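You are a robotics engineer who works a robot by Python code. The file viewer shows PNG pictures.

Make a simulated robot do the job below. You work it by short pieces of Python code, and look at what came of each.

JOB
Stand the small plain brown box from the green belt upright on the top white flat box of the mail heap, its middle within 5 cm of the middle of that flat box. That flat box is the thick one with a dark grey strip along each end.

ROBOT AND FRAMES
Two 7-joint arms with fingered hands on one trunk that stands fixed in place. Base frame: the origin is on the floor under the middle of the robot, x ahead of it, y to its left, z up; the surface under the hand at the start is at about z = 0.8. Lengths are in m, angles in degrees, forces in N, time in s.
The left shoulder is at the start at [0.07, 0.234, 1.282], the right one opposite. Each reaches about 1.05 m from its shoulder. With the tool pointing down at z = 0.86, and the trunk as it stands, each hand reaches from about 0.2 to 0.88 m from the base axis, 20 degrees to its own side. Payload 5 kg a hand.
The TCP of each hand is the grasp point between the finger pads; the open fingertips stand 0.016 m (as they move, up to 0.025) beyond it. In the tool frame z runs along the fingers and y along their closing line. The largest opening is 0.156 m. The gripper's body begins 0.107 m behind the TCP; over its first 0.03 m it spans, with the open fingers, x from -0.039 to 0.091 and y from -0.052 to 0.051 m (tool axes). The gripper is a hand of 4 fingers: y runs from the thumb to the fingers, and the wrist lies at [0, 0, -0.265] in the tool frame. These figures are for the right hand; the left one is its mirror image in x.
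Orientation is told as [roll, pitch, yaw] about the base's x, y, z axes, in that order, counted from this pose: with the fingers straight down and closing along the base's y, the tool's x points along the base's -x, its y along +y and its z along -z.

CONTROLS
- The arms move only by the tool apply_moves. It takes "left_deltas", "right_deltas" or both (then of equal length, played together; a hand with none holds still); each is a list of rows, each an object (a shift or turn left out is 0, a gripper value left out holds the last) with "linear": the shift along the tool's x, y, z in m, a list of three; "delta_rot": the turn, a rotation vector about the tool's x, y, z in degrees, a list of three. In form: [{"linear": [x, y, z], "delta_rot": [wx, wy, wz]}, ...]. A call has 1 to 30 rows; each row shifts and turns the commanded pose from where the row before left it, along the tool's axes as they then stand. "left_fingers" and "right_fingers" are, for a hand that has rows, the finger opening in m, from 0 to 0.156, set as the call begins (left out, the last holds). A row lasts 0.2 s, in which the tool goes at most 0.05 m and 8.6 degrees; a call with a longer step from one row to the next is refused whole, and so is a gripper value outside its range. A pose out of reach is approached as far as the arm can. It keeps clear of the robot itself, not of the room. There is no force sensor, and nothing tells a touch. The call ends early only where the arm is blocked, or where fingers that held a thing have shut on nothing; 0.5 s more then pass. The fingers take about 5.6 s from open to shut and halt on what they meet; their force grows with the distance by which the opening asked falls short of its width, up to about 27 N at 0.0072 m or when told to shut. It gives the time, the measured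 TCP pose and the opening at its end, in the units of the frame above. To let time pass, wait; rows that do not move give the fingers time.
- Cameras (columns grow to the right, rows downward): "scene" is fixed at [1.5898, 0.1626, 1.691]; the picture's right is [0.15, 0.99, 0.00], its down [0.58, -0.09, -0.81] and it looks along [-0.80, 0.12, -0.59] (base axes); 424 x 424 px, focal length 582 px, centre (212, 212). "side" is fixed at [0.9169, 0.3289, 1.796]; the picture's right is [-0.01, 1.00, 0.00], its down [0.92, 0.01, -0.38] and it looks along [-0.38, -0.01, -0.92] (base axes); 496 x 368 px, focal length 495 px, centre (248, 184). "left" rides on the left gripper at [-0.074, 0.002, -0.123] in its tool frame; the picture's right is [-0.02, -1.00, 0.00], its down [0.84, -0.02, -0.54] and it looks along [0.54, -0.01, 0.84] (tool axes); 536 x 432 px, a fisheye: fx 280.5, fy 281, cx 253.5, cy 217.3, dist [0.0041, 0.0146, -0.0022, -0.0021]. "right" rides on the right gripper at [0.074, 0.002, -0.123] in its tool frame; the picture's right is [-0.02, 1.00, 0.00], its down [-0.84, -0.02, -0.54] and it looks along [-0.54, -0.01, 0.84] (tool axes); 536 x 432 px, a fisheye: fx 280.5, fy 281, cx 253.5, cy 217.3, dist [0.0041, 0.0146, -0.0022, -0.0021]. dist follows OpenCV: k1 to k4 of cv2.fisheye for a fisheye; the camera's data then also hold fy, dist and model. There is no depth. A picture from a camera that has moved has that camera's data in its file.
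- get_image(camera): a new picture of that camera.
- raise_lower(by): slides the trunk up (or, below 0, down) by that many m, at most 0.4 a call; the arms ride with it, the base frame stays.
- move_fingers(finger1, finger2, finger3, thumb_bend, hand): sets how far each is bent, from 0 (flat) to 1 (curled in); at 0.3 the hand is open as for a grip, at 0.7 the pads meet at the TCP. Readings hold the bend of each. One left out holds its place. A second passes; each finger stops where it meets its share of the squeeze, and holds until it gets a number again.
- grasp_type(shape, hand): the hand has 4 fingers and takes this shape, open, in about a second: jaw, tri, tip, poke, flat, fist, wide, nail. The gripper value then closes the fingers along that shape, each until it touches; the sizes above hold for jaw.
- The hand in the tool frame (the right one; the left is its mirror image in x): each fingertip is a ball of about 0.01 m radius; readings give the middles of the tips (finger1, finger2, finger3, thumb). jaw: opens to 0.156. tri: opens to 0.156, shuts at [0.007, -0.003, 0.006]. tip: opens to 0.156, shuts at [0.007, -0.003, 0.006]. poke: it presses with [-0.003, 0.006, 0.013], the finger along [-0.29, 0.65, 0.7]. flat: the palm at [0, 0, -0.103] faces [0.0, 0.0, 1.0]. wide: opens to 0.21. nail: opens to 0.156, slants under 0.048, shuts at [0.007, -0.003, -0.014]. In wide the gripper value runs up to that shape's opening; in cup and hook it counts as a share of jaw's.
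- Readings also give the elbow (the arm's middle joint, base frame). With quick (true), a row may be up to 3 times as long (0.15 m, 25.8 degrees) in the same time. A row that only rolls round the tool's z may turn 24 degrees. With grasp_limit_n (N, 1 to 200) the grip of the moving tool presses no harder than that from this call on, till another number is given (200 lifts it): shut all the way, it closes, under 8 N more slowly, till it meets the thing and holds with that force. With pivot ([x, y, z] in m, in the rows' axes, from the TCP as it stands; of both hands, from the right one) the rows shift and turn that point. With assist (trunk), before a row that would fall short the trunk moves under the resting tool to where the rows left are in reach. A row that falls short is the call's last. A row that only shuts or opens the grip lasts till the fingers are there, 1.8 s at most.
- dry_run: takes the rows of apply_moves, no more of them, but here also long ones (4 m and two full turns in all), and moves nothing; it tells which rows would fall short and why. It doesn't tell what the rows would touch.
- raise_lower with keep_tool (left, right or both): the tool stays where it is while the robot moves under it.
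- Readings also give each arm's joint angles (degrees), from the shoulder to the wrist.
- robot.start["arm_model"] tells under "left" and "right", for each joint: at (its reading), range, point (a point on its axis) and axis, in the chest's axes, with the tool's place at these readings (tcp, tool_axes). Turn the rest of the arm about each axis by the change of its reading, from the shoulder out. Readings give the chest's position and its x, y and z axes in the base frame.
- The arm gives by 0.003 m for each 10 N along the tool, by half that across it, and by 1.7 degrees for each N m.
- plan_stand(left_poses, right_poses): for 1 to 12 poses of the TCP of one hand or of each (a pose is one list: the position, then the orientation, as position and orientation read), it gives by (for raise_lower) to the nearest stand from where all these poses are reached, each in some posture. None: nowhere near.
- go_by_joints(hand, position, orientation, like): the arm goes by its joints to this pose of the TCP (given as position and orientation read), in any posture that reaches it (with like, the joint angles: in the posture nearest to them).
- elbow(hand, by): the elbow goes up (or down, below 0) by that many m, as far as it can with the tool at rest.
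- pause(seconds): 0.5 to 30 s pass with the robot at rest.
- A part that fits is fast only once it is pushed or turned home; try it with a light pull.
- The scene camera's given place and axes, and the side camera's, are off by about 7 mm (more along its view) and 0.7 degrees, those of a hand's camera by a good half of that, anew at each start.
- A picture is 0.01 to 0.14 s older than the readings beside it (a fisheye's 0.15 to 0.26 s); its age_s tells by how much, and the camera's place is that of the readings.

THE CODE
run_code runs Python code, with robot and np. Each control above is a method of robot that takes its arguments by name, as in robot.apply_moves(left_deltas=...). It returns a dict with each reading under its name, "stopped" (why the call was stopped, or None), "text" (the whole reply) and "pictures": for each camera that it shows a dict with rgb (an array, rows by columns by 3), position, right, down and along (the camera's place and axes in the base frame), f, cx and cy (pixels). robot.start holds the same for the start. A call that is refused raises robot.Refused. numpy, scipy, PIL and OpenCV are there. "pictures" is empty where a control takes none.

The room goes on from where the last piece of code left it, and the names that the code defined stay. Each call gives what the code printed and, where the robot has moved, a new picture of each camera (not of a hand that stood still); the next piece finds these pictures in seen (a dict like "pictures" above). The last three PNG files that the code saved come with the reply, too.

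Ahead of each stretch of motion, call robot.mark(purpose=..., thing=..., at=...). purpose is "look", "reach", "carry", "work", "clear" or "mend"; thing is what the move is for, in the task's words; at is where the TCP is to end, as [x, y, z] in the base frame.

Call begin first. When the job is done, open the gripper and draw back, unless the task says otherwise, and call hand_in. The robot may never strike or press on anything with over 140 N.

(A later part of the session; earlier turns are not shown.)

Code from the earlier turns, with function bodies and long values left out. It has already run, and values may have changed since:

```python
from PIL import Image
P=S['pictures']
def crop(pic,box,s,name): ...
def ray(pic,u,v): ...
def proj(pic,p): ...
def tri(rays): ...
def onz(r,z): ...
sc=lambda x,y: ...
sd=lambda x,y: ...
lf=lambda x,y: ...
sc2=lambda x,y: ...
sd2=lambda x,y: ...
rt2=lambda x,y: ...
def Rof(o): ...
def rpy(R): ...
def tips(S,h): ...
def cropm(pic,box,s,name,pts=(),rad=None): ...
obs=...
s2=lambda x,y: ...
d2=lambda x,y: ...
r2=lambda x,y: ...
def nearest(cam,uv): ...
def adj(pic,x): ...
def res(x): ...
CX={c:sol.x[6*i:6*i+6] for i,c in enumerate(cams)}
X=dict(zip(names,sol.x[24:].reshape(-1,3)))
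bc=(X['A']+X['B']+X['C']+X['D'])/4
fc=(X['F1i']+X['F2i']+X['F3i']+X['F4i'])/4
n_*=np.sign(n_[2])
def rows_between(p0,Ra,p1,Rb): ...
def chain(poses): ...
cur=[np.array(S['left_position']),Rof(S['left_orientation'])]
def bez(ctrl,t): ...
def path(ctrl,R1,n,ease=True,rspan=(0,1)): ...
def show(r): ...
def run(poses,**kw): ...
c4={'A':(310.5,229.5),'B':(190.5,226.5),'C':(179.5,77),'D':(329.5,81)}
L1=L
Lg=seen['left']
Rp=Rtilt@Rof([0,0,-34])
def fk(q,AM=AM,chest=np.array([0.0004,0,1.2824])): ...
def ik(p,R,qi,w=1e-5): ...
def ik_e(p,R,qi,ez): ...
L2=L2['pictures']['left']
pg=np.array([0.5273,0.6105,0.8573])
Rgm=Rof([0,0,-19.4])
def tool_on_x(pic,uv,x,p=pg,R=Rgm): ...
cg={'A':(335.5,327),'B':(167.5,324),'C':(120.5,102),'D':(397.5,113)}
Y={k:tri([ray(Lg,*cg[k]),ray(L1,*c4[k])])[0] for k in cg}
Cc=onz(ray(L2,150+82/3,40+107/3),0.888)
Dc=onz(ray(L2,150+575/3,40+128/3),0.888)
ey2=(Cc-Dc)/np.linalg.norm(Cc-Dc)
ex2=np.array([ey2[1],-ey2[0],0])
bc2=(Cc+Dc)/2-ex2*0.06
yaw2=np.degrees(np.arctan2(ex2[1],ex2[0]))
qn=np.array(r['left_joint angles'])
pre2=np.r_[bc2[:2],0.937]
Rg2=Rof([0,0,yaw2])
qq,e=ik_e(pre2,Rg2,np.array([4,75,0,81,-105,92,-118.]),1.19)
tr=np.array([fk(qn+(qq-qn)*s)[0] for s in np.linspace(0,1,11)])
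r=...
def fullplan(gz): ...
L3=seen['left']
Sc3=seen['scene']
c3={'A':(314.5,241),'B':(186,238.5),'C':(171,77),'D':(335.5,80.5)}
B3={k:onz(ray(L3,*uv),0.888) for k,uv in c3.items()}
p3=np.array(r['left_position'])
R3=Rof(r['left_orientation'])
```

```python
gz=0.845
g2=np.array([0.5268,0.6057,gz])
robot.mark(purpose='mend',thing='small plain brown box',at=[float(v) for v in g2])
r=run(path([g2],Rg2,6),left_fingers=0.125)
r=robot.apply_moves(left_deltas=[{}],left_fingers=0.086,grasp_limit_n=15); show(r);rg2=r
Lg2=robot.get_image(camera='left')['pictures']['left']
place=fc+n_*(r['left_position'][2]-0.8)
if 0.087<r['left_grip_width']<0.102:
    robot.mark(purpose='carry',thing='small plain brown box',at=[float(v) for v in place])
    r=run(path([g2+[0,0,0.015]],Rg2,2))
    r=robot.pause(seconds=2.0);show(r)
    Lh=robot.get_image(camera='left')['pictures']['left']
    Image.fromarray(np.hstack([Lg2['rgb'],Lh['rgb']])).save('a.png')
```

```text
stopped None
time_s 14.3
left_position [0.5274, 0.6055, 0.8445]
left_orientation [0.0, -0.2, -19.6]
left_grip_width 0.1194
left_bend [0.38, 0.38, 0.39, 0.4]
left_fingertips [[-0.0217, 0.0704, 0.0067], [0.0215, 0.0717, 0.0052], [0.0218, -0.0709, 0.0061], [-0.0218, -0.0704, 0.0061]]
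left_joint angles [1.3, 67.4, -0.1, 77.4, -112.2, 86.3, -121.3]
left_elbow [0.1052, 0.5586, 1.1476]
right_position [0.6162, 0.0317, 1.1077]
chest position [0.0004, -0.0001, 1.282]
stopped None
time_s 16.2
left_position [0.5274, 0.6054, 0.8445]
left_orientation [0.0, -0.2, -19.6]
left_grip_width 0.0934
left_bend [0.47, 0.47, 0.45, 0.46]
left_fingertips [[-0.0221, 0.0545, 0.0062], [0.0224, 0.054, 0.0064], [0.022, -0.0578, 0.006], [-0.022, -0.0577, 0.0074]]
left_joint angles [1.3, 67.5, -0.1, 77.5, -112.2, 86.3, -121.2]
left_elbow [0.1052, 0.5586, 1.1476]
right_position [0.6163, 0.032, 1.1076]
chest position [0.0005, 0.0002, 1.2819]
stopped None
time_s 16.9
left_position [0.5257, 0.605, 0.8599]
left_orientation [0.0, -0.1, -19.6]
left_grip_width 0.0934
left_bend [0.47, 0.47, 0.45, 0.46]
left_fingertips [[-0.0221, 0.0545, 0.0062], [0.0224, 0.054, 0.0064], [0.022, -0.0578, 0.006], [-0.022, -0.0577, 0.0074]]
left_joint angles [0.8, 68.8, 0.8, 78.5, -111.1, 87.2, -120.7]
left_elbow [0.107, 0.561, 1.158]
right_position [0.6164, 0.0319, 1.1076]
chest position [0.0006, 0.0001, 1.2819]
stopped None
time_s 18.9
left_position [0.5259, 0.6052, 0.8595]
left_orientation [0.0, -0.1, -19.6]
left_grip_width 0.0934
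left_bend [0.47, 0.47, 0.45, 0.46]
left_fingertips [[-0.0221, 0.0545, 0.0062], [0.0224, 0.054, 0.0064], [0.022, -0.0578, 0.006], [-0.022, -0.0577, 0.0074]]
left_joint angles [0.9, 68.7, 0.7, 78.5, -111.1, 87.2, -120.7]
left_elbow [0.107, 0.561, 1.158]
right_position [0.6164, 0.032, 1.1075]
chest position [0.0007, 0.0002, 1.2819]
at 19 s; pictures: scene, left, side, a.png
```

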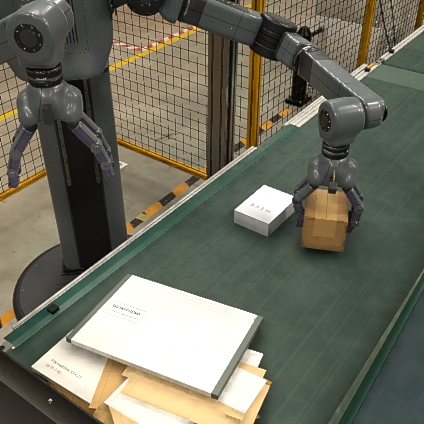

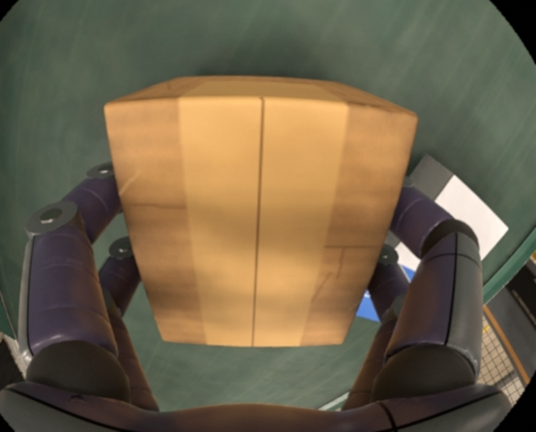

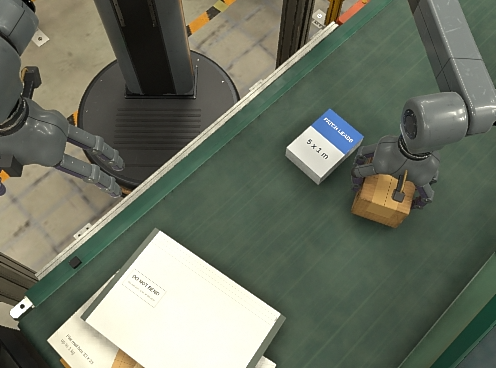

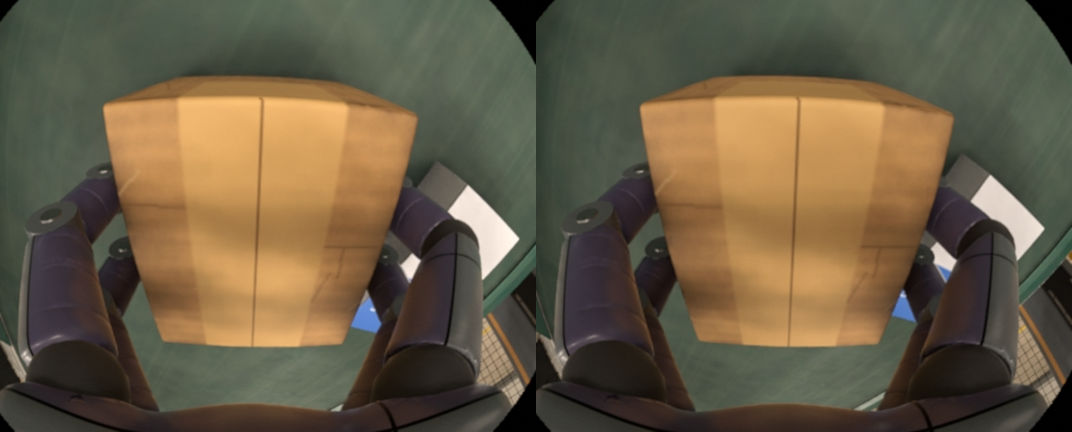

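```python
above=place+n_*0.025
poses=path([cur[0]+[0.02,0.0,0.09],above+[-0.03,0.09,0.04],above],Rp,22,rspan=(0.15,.9))
corn=np.array([[sx*0.06,sy*0.05,0.0445] for sx in(-1,0,1) for sy in(-1,1)])
nw=np.array([0.712,0.703,0])
ok=True
for p,R in poses:
    c=p+corn@R.T
    dw=((c-X['w3'])@nw).min();df=((c-fc)@n_).min()
    print(p.round(3),round(dw,3),round(c[:,2].min(),3),round(df,3))
    ok&=dw>0.03 and df>0.015
t=robot.dry_run(left_deltas=chain(poses+[(place,Rp),(place+n_*0.14,Rp)]))['text'];print(t,ok)
if ok and 'every row is in reach' in t: r=run(poses)
```

```text
[0.527 0.606 0.86 ] 0.04 0.816 0.006
[0.53  0.604 0.869] 0.041 0.825 0.015
[0.536 0.599 0.881] 0.042 0.836 0.025
[0.544 0.59  0.891] 0.041 0.847 0.035
[0.556 0.576 0.901] 0.04 0.856 0.044
[0.569 0.559 0.909] 0.037 0.864 0.05
[0.583 0.54  0.915] 0.034 0.87 0.056
[0.598 0.519 0.921] 0.031 0.875 0.06
[0.614 0.496 0.925] 0.027 0.879 0.063
[0.63  0.472 0.928] 0.023 0.882 0.064
[0.647 0.447 0.93 ] 0.018 0.883 0.065
[0.663 0.422 0.931] 0.013 0.884 0.064
[0.68  0.396 0.931] 0.007 0.884 0.063
[0.695 0.371 0.931] 0.002 0.883 0.061
[0.711 0.346 0.929] -0.004 0.882 0.059
[0.725 0.322 0.927] -0.01 0.879 0.056
[0.738 0.299 0.925] -0.016 0.876 0.052
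[0.75  0.277 0.922] -0.021 0.873 0.048
[0.761 0.258 0.918] -0.027 0.869 0.043
[0.77  0.24  0.914] -0.033 0.865 0.039
[0.777 0.225 0.91 ] -0.038 0.861 0.034
[0.782 0.213 0.906] -0.043 0.857 0.029
[0.785 0.204 0.903] -0.047 0.854 0.025
every row is in reach
left fingertips at the last pose, as now bent (base frame): [[0.827, 0.24, 1.014], [0.79, 0.265, 1.011], [0.728, 0.172, 1.009], [0.764, 0.147, 1.011]] False
at 19 s; pictures: scene, side
```

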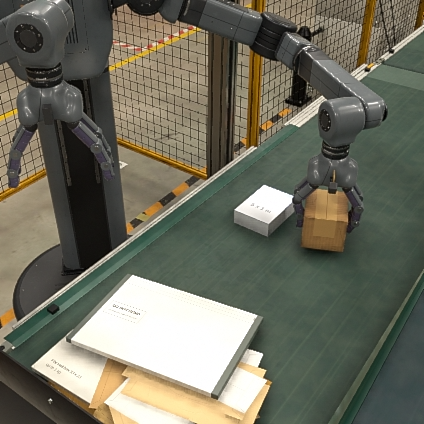

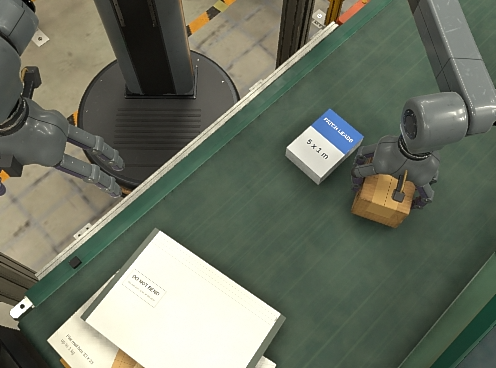

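```python
r=run(poses)
```

```text
stopped None
time_s 23.7
left_position [0.7848, 0.2047, 0.9016]
left_orientation [1.0, -4.0, -33.9]
left_grip_width 0.0934
left_bend [0.47, 0.47, 0.45, 0.46]
left_fingertips [[-0.0221, 0.0545, 0.0062], [0.0224, 0.054, 0.0064], [0.022, -0.0578, 0.006], [-0.022, -0.0577, 0.0074]]
left_joint angles [57.5, 22.2, -36.4, 53.3, -137.3, 94.6, -111.3]
left_elbow [0.3663, 0.3461, 1.1286]
right_position [0.6166, 0.0315, 1.1074]
chest position [0.0009, -0.0004, 1.2823]
at 24 s; pictures: scene, left, side
```

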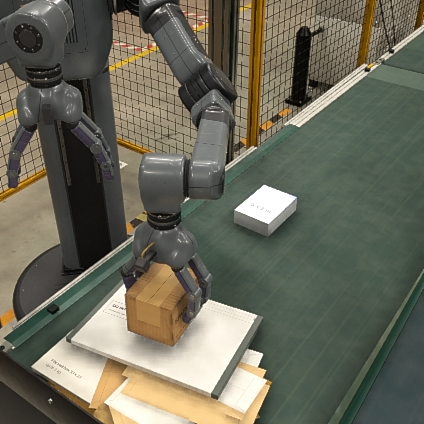

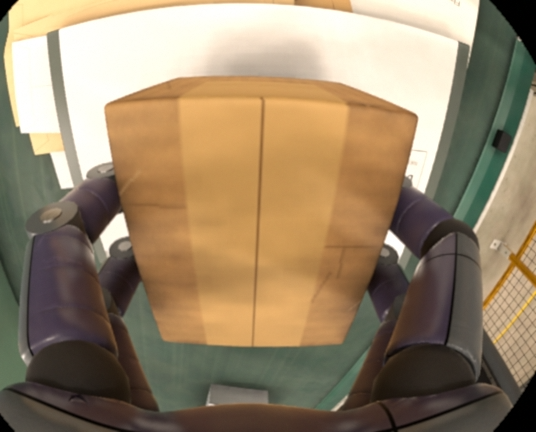

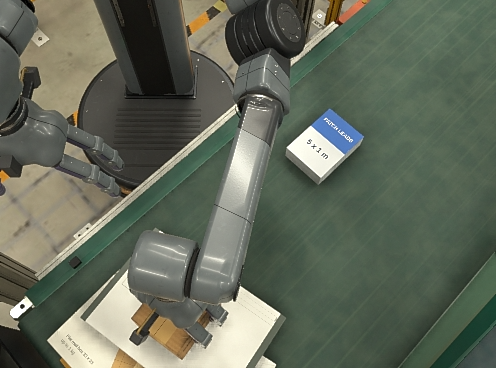

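```python
L4=seen['left'];r4=r
cropm(L4,(0,0,140,200),5,'a.png',[X['F3i'],X['F2i']])
cropm(L4,(400,0,536,200),5,'b.png',[X['F4i'],X['F4'],X['blk']])
for nm,uv in(('F3i',(58.5,29.5)),('F4i',(459,41)),('F4',(470,46))):
    rs=[ray(adj(P[c],CX[c]),*u) for c,u in obs[nm].items()]+[ray(L4,*uv)]
    print(nm,X[nm],proj(L4,X[nm]),tri(rs))
```

```text
F3i [0.9635 0.2636 0.8434] [53.9827 26.3755] (array([0.9618, 0.2636, 0.842 ]), [0.0006, 0.0023, 0.0024])
F4i [0.7982 0.0178 0.8387] [457.7571  37.5951] (array([0.7974, 0.0179, 0.8388]), [0.0007, 0.0008, 0.0006, 0.0019])
F4 [0.7915 0.0081 0.837 ] [467.7178  42.1403] (array([0.7905, 0.0082, 0.8375]), [0.0011, 0.0014, 0.0004, 0.0023])
at 24 s; pictures: a.png, b.png
```

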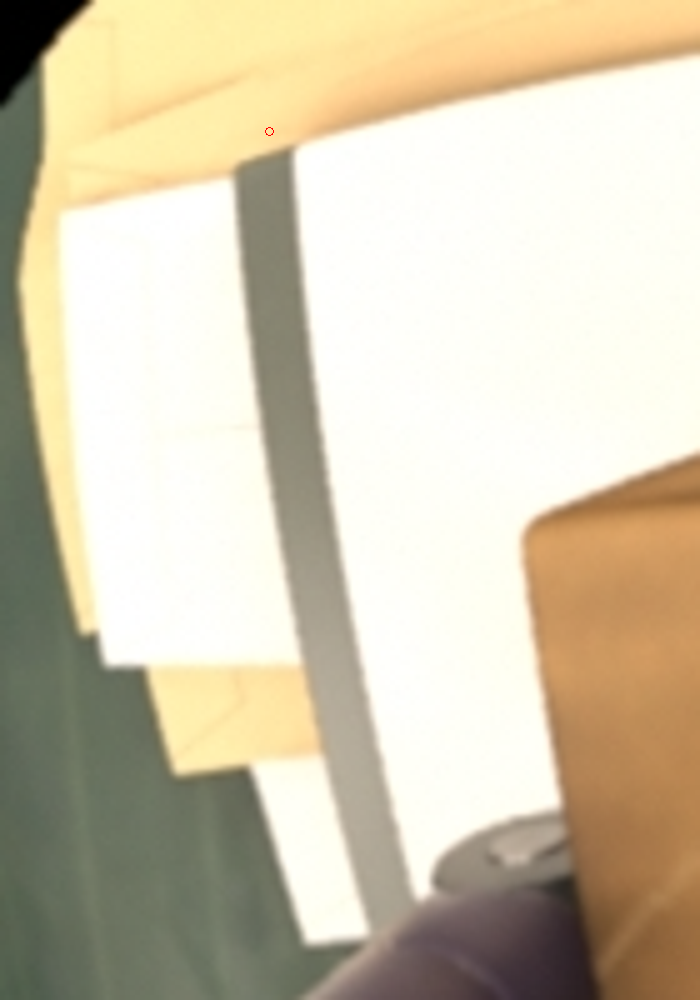

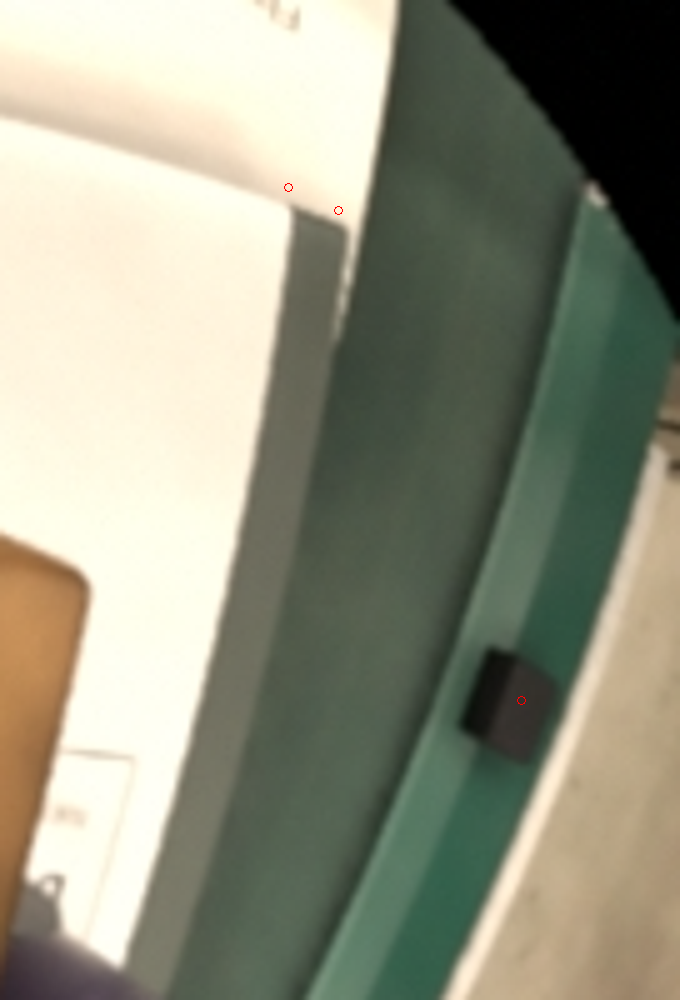

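```python
ps=[(cur[0],cur[1])]+[(place+n_*h,Rp) for h in(0.017,0.009,0.004,0.001,-0.001)]
r=run(ps)
L5=robot.get_image(camera='left')['pictures']['left'];Sc5=robot.get_image(camera='scene')['pictures']['scene']
Image.fromarray(np.hstack([L4['rgb'],L5['rgb']])).save('a.png')
crop(Sc5,(50,230,280,410),5,'b.png')
```

```text
stopped None
time_s 24.9
left_position [0.7878, 0.2043, 0.879]
left_orientation [0.9, -4.1, -34.1]
left_grip_width 0.0933
left_bend [0.47, 0.47, 0.45, 0.46]
left_fingertips [[-0.0221, 0.0545, 0.0062], [0.0224, 0.054, 0.0064], [0.022, -0.0578, 0.006], [-0.022, -0.0577, 0.0074]]
left_joint angles [56.9, 21.3, -37.0, 50.8, -137.4, 91.8, -112.1]
left_elbow [0.3651, 0.3435, 1.124]
right_position [0.616, 0.0317, 1.1078]
chest position [0.0001, -0.0002, 1.2824]
at 25 s; pictures: scene, left, side, a.png, b.png
```

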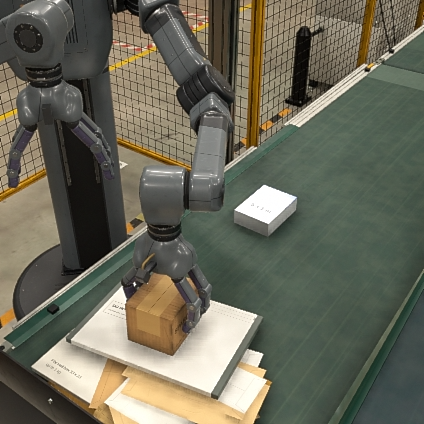

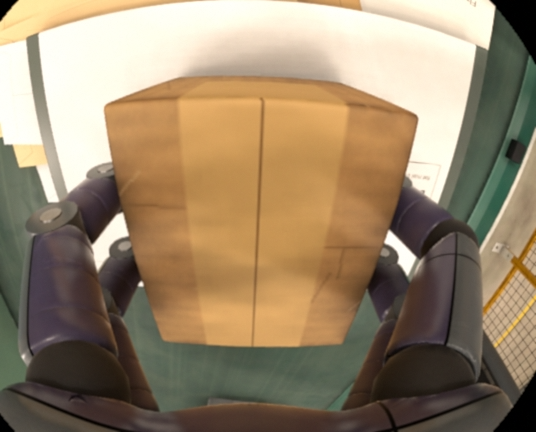

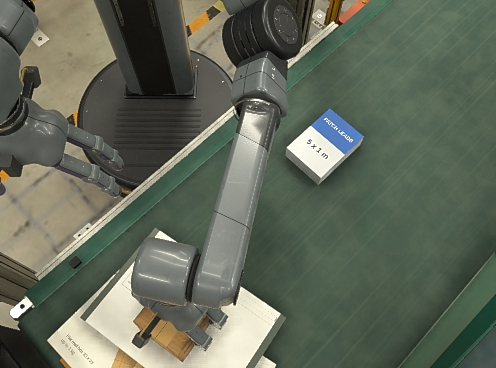

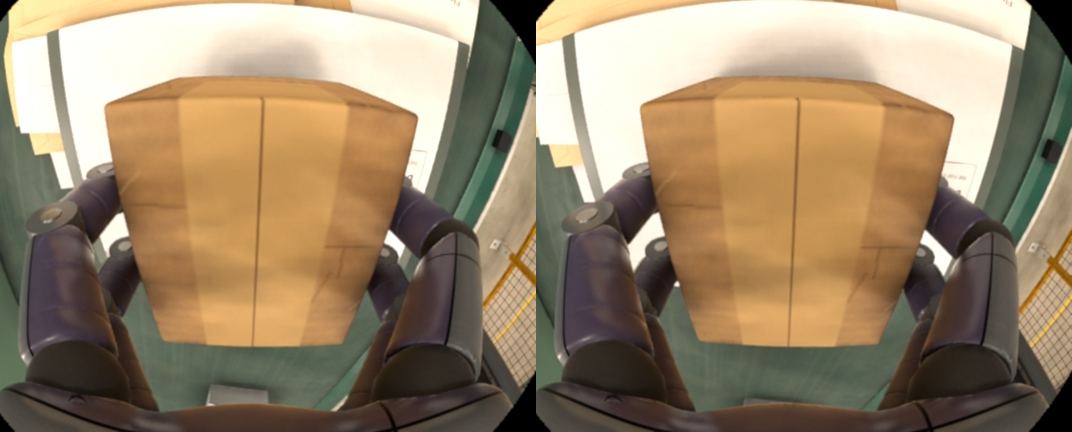

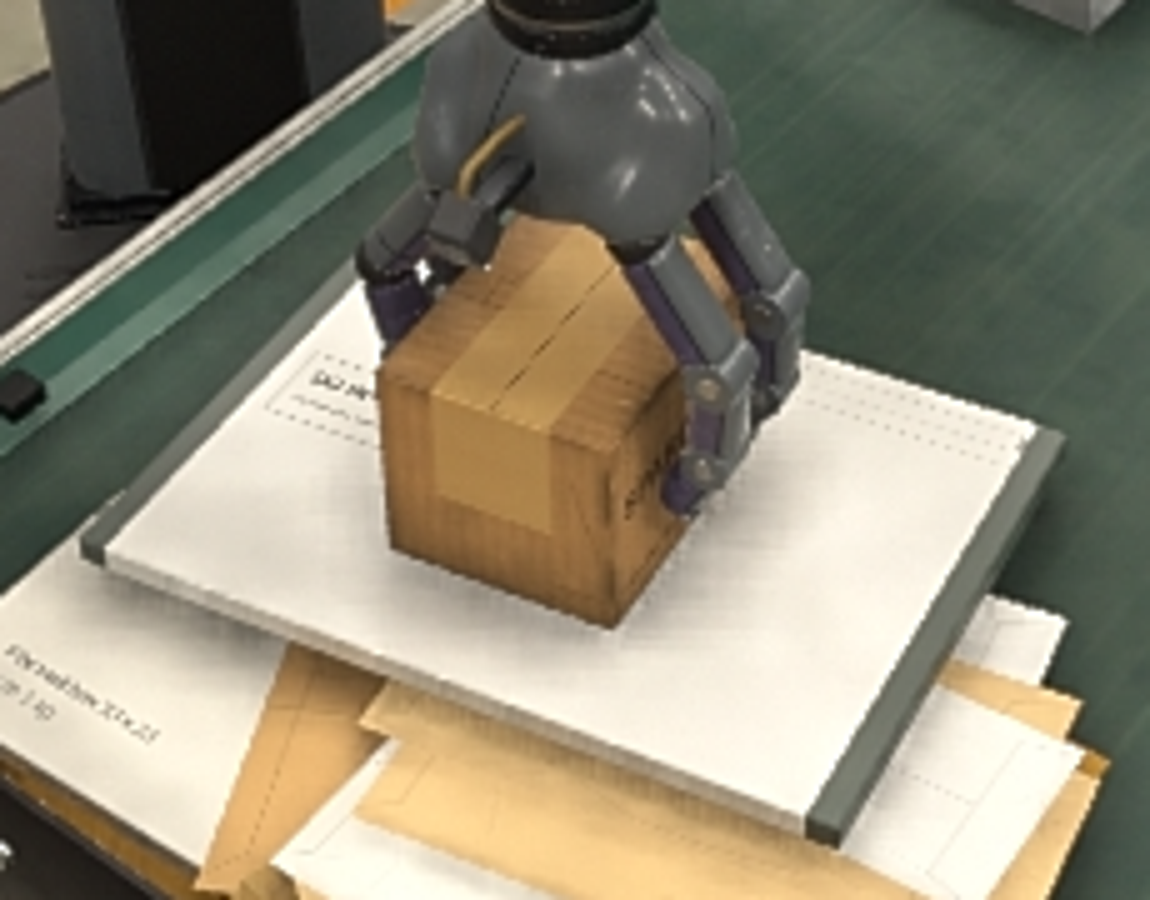

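```python
print(cur[0], 'cam now',seen['left']['position'],'cam at call end',L5['position'],'cam above',L4['position'])
Lc=seen['left']
print('tcp now ~',np.array(r['left_position'])+Lc['position']-L5['position'])
for nm,uv in(('F3i',(38.5,33)),('F4i',(477,45))):
    print(nm,proj(Lc,X[nm]),uv)
a=tri([ray(L4,58.5,29.5),ray(Lc,38.5,33)]);b=tri([ray(L4,459,41),ray(Lc,477,45)]);print(a,b)
Sa=adj(seen['scene'],CX['scene']);Da=adj(seen['side'],CX['side'])
crop(seen['side'],(110,280,250,368),7,'a.png')
print(np.abs(Lc['rgb'][90:340,170:340].astype(int)-L4['rgb'][90:340,170:340]).mean())
Image.fromarray(np.hstack([L4['rgb'][40:140,140:400],Lc['rgb'][40:140,140:400]])).resize((1560,300),Image.BICUBIC).save('b.png')
```

```text
[0.7867 0.2037 0.8769] cam now [0.839  0.1673 1.007 ] cam at call end [0.839  0.1673 1.007 ] cam above [0.8375 0.1684 1.0287]
tcp now ~ [0.7878 0.2043 0.879 ]
F3i [34.4813 27.3717] (38.5, 33)
F4i [475.3473  39.0443] (477, 45)
(array([0.9534, 0.2593, 0.8496]), [0.0008, 0.0008]) (array([0.7961, 0.0227, 0.8442]), [0.0008, 0.0008])
4.271607843137255
at 25 s; pictures: a.png, b.png
```

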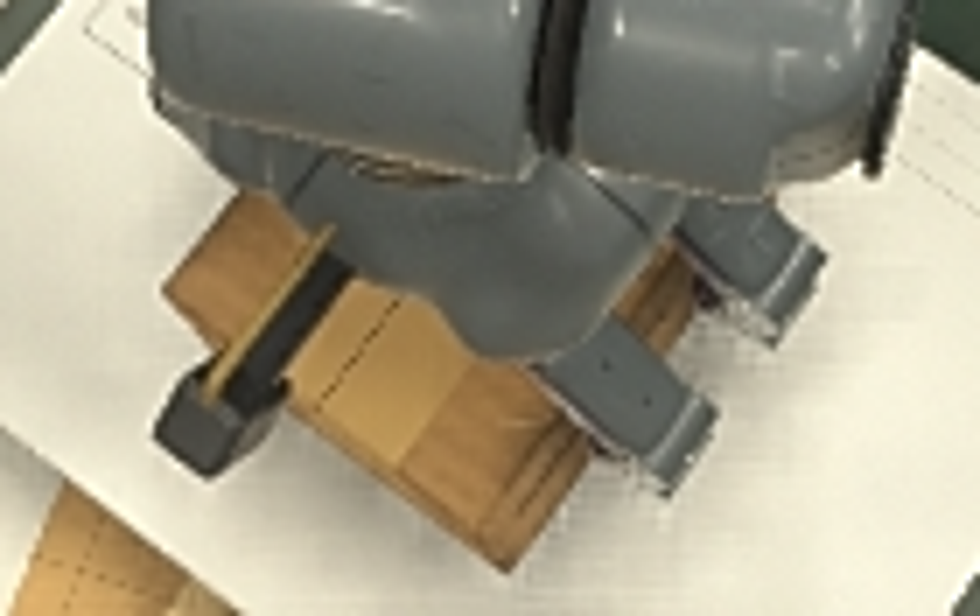

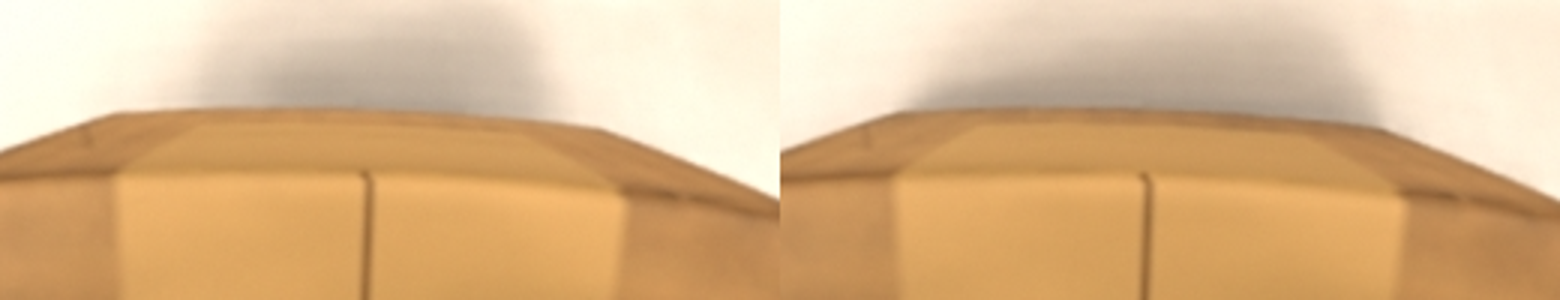

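```python
end=place+n_*0.16
robot.mark(purpose='clear',thing='small plain brown box',at=[float(v) for v in end])
r=robot.apply_moves(left_deltas=[{}],left_fingers=0.135);show(r)
if r['left_grip_width']>0.118:
    r=run(path([end],Rp,7),left_fingers=0.156)
```

```text
stopped None
time_s 26.5
left_position [0.7877, 0.2024, 0.8767]
left_orientation [0.8, -3.8, -33.9]
left_grip_width 0.1347
left_bend [0.36, 0.35, 0.36, 0.36]
left_fingertips [[-0.0222, 0.0769, 0.007], [0.022, 0.0765, 0.0078], [0.0225, -0.0773, 0.0058], [-0.0215, -0.0774, 0.0056]]
left_joint angles [57.2, 21.0, -37.1, 50.0, -137.5, 91.9, -112.3]
left_elbow [0.3671, 0.3422, 1.1237]
right_position [0.6162, 0.0315, 1.1077]
chest position [0.0004, -0.0003, 1.2823]
stopped None
time_s 28.5
left_position [0.7763, 0.2071, 1.0371]
left_orientation [0.8, -3.8, -33.9]
left_grip_width 0.1554
left_bend [0.3, 0.3, 0.3, 0.3]
left_fingertips [[-0.022, 0.0872, 0.0059], [0.022, 0.0879, 0.007], [0.0219, -0.0876, 0.0059], [-0.0221, -0.0869, 0.0062]]
left_joint angles [67.4, 25.4, -38.9, 58.0, -130.6, 105.9, -108.1]
left_elbow [0.3807, 0.3699, 1.177]
right_position [0.6164, 0.0316, 1.1075]
chest position [0.0005, 0.0004, 1.2805]
at 29 s; pictures: scene, left, side
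```

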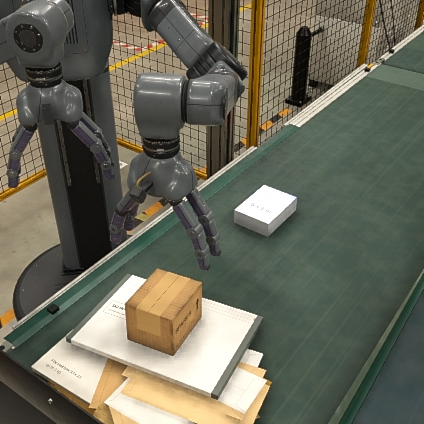

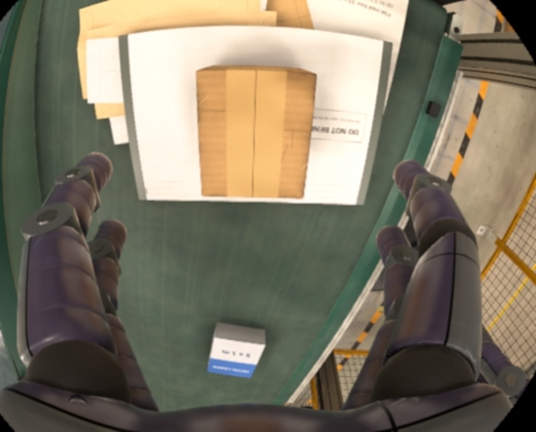

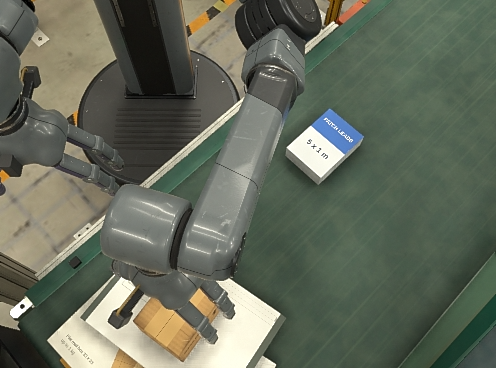

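```python
La=seen['left']
robot.pause(seconds=2.0)
Lf=robot.get_image(camera='left')['pictures']['left'];Sf=robot.get_image(camera='scene')['pictures']['scene']
def onpl(rr,h):
    o,d=rr;return o+d*((fc+n_*h-o)@n_)/(d@n_)
F=np.array([onpl(ray(Lf,*uv),0) for uv in((118.5,37),(392,42),(364,205),(139,200))])
B=np.array([onpl(ray(Lf,*uv),0.088) for uv in((196,70),(317,74),(303,198),(202,196))])
print(F.mean(0),B.mean(0)-n_*0.044,'offset',np.linalg.norm((B.mean(0)-n_*0.044-F.mean(0))[:2]))
print([np.linalg.norm(B[i]-B[i-1]).round(3) for i in range(4)])
crop(Sf,(90,245,240,375),7,'a.png')
Image.fromarray(np.hstack([P['scene']['rgb'][170:,:330],Sf['rgb'][170:,:330]])).resize((1320,508),Image.BICUBIC).save('b.png')
Image.fromarray(np.hstack([La['rgb'],Lf['rgb']])).save('c.png')
```

```text
[0.7834 0.2035 0.8331] [0.7848 0.2015 0.8773] offset 0.0024222877234327403
[np.float64(0.12), np.float64(0.1), np.float64(0.119), np.float64(0.1)]
at 31 s; pictures: scene, side, a.png, b.png, c.png
```

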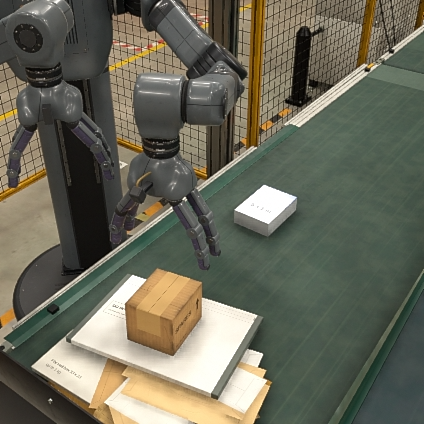

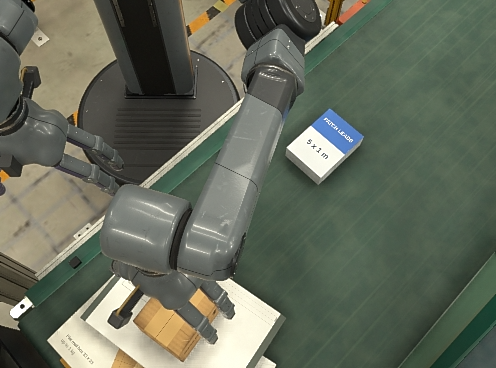

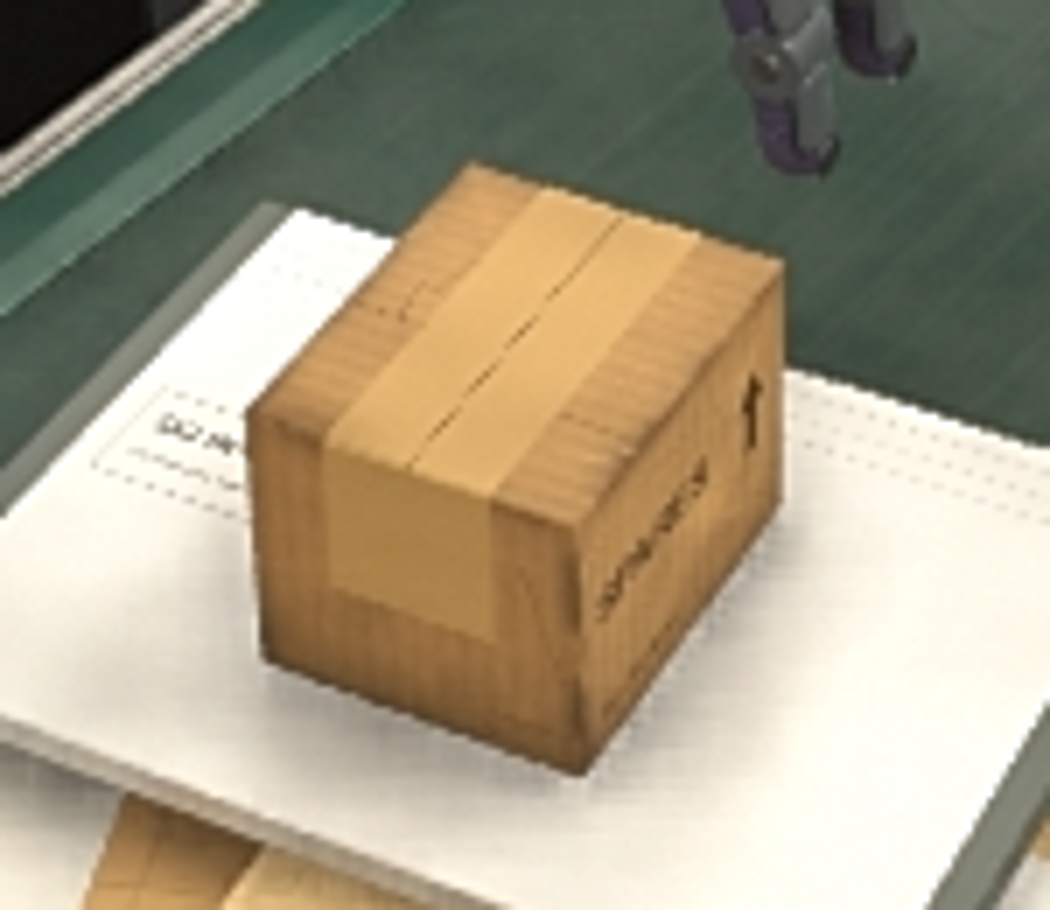

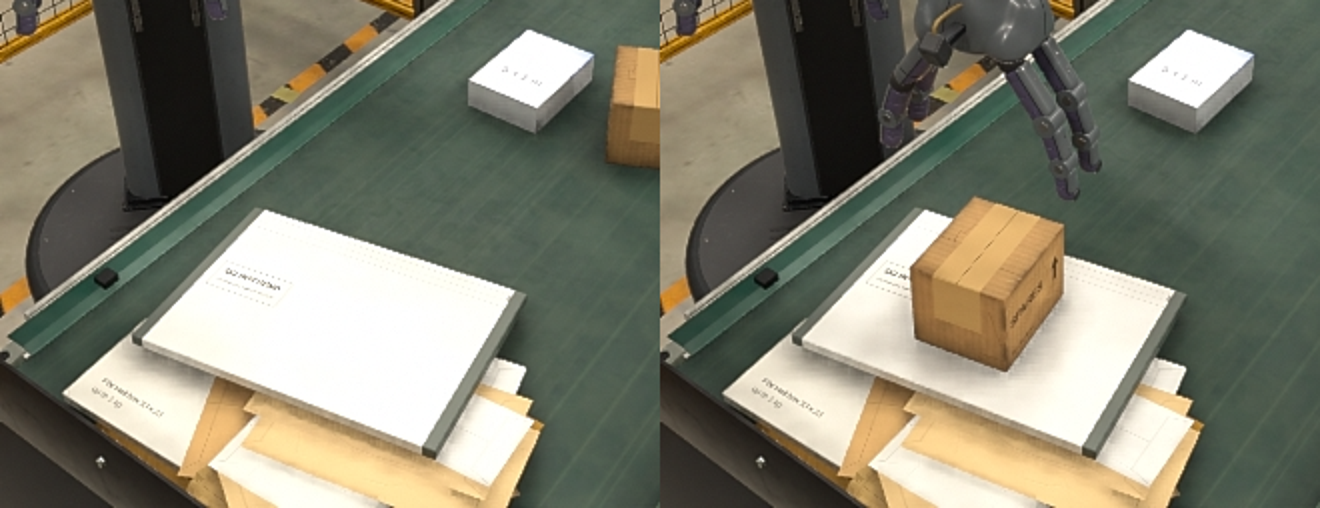

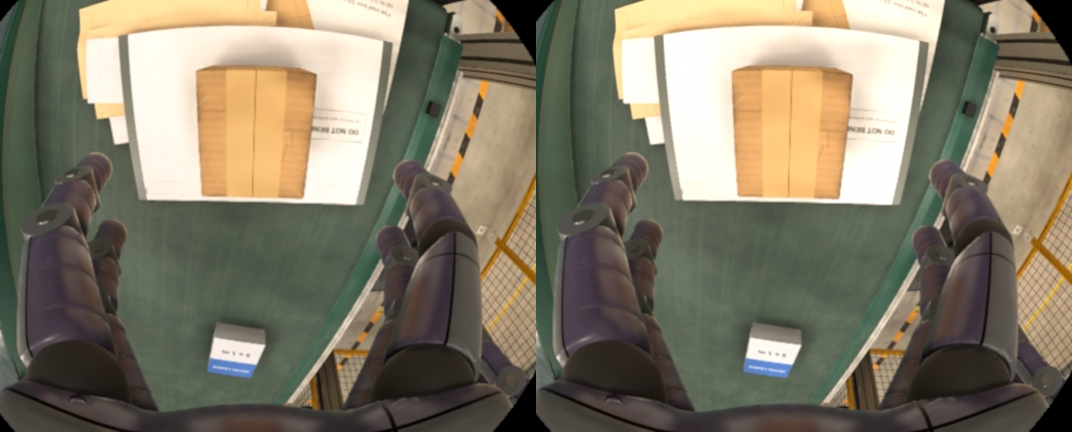

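Request:
hand_in()

```text
Handed in.
```

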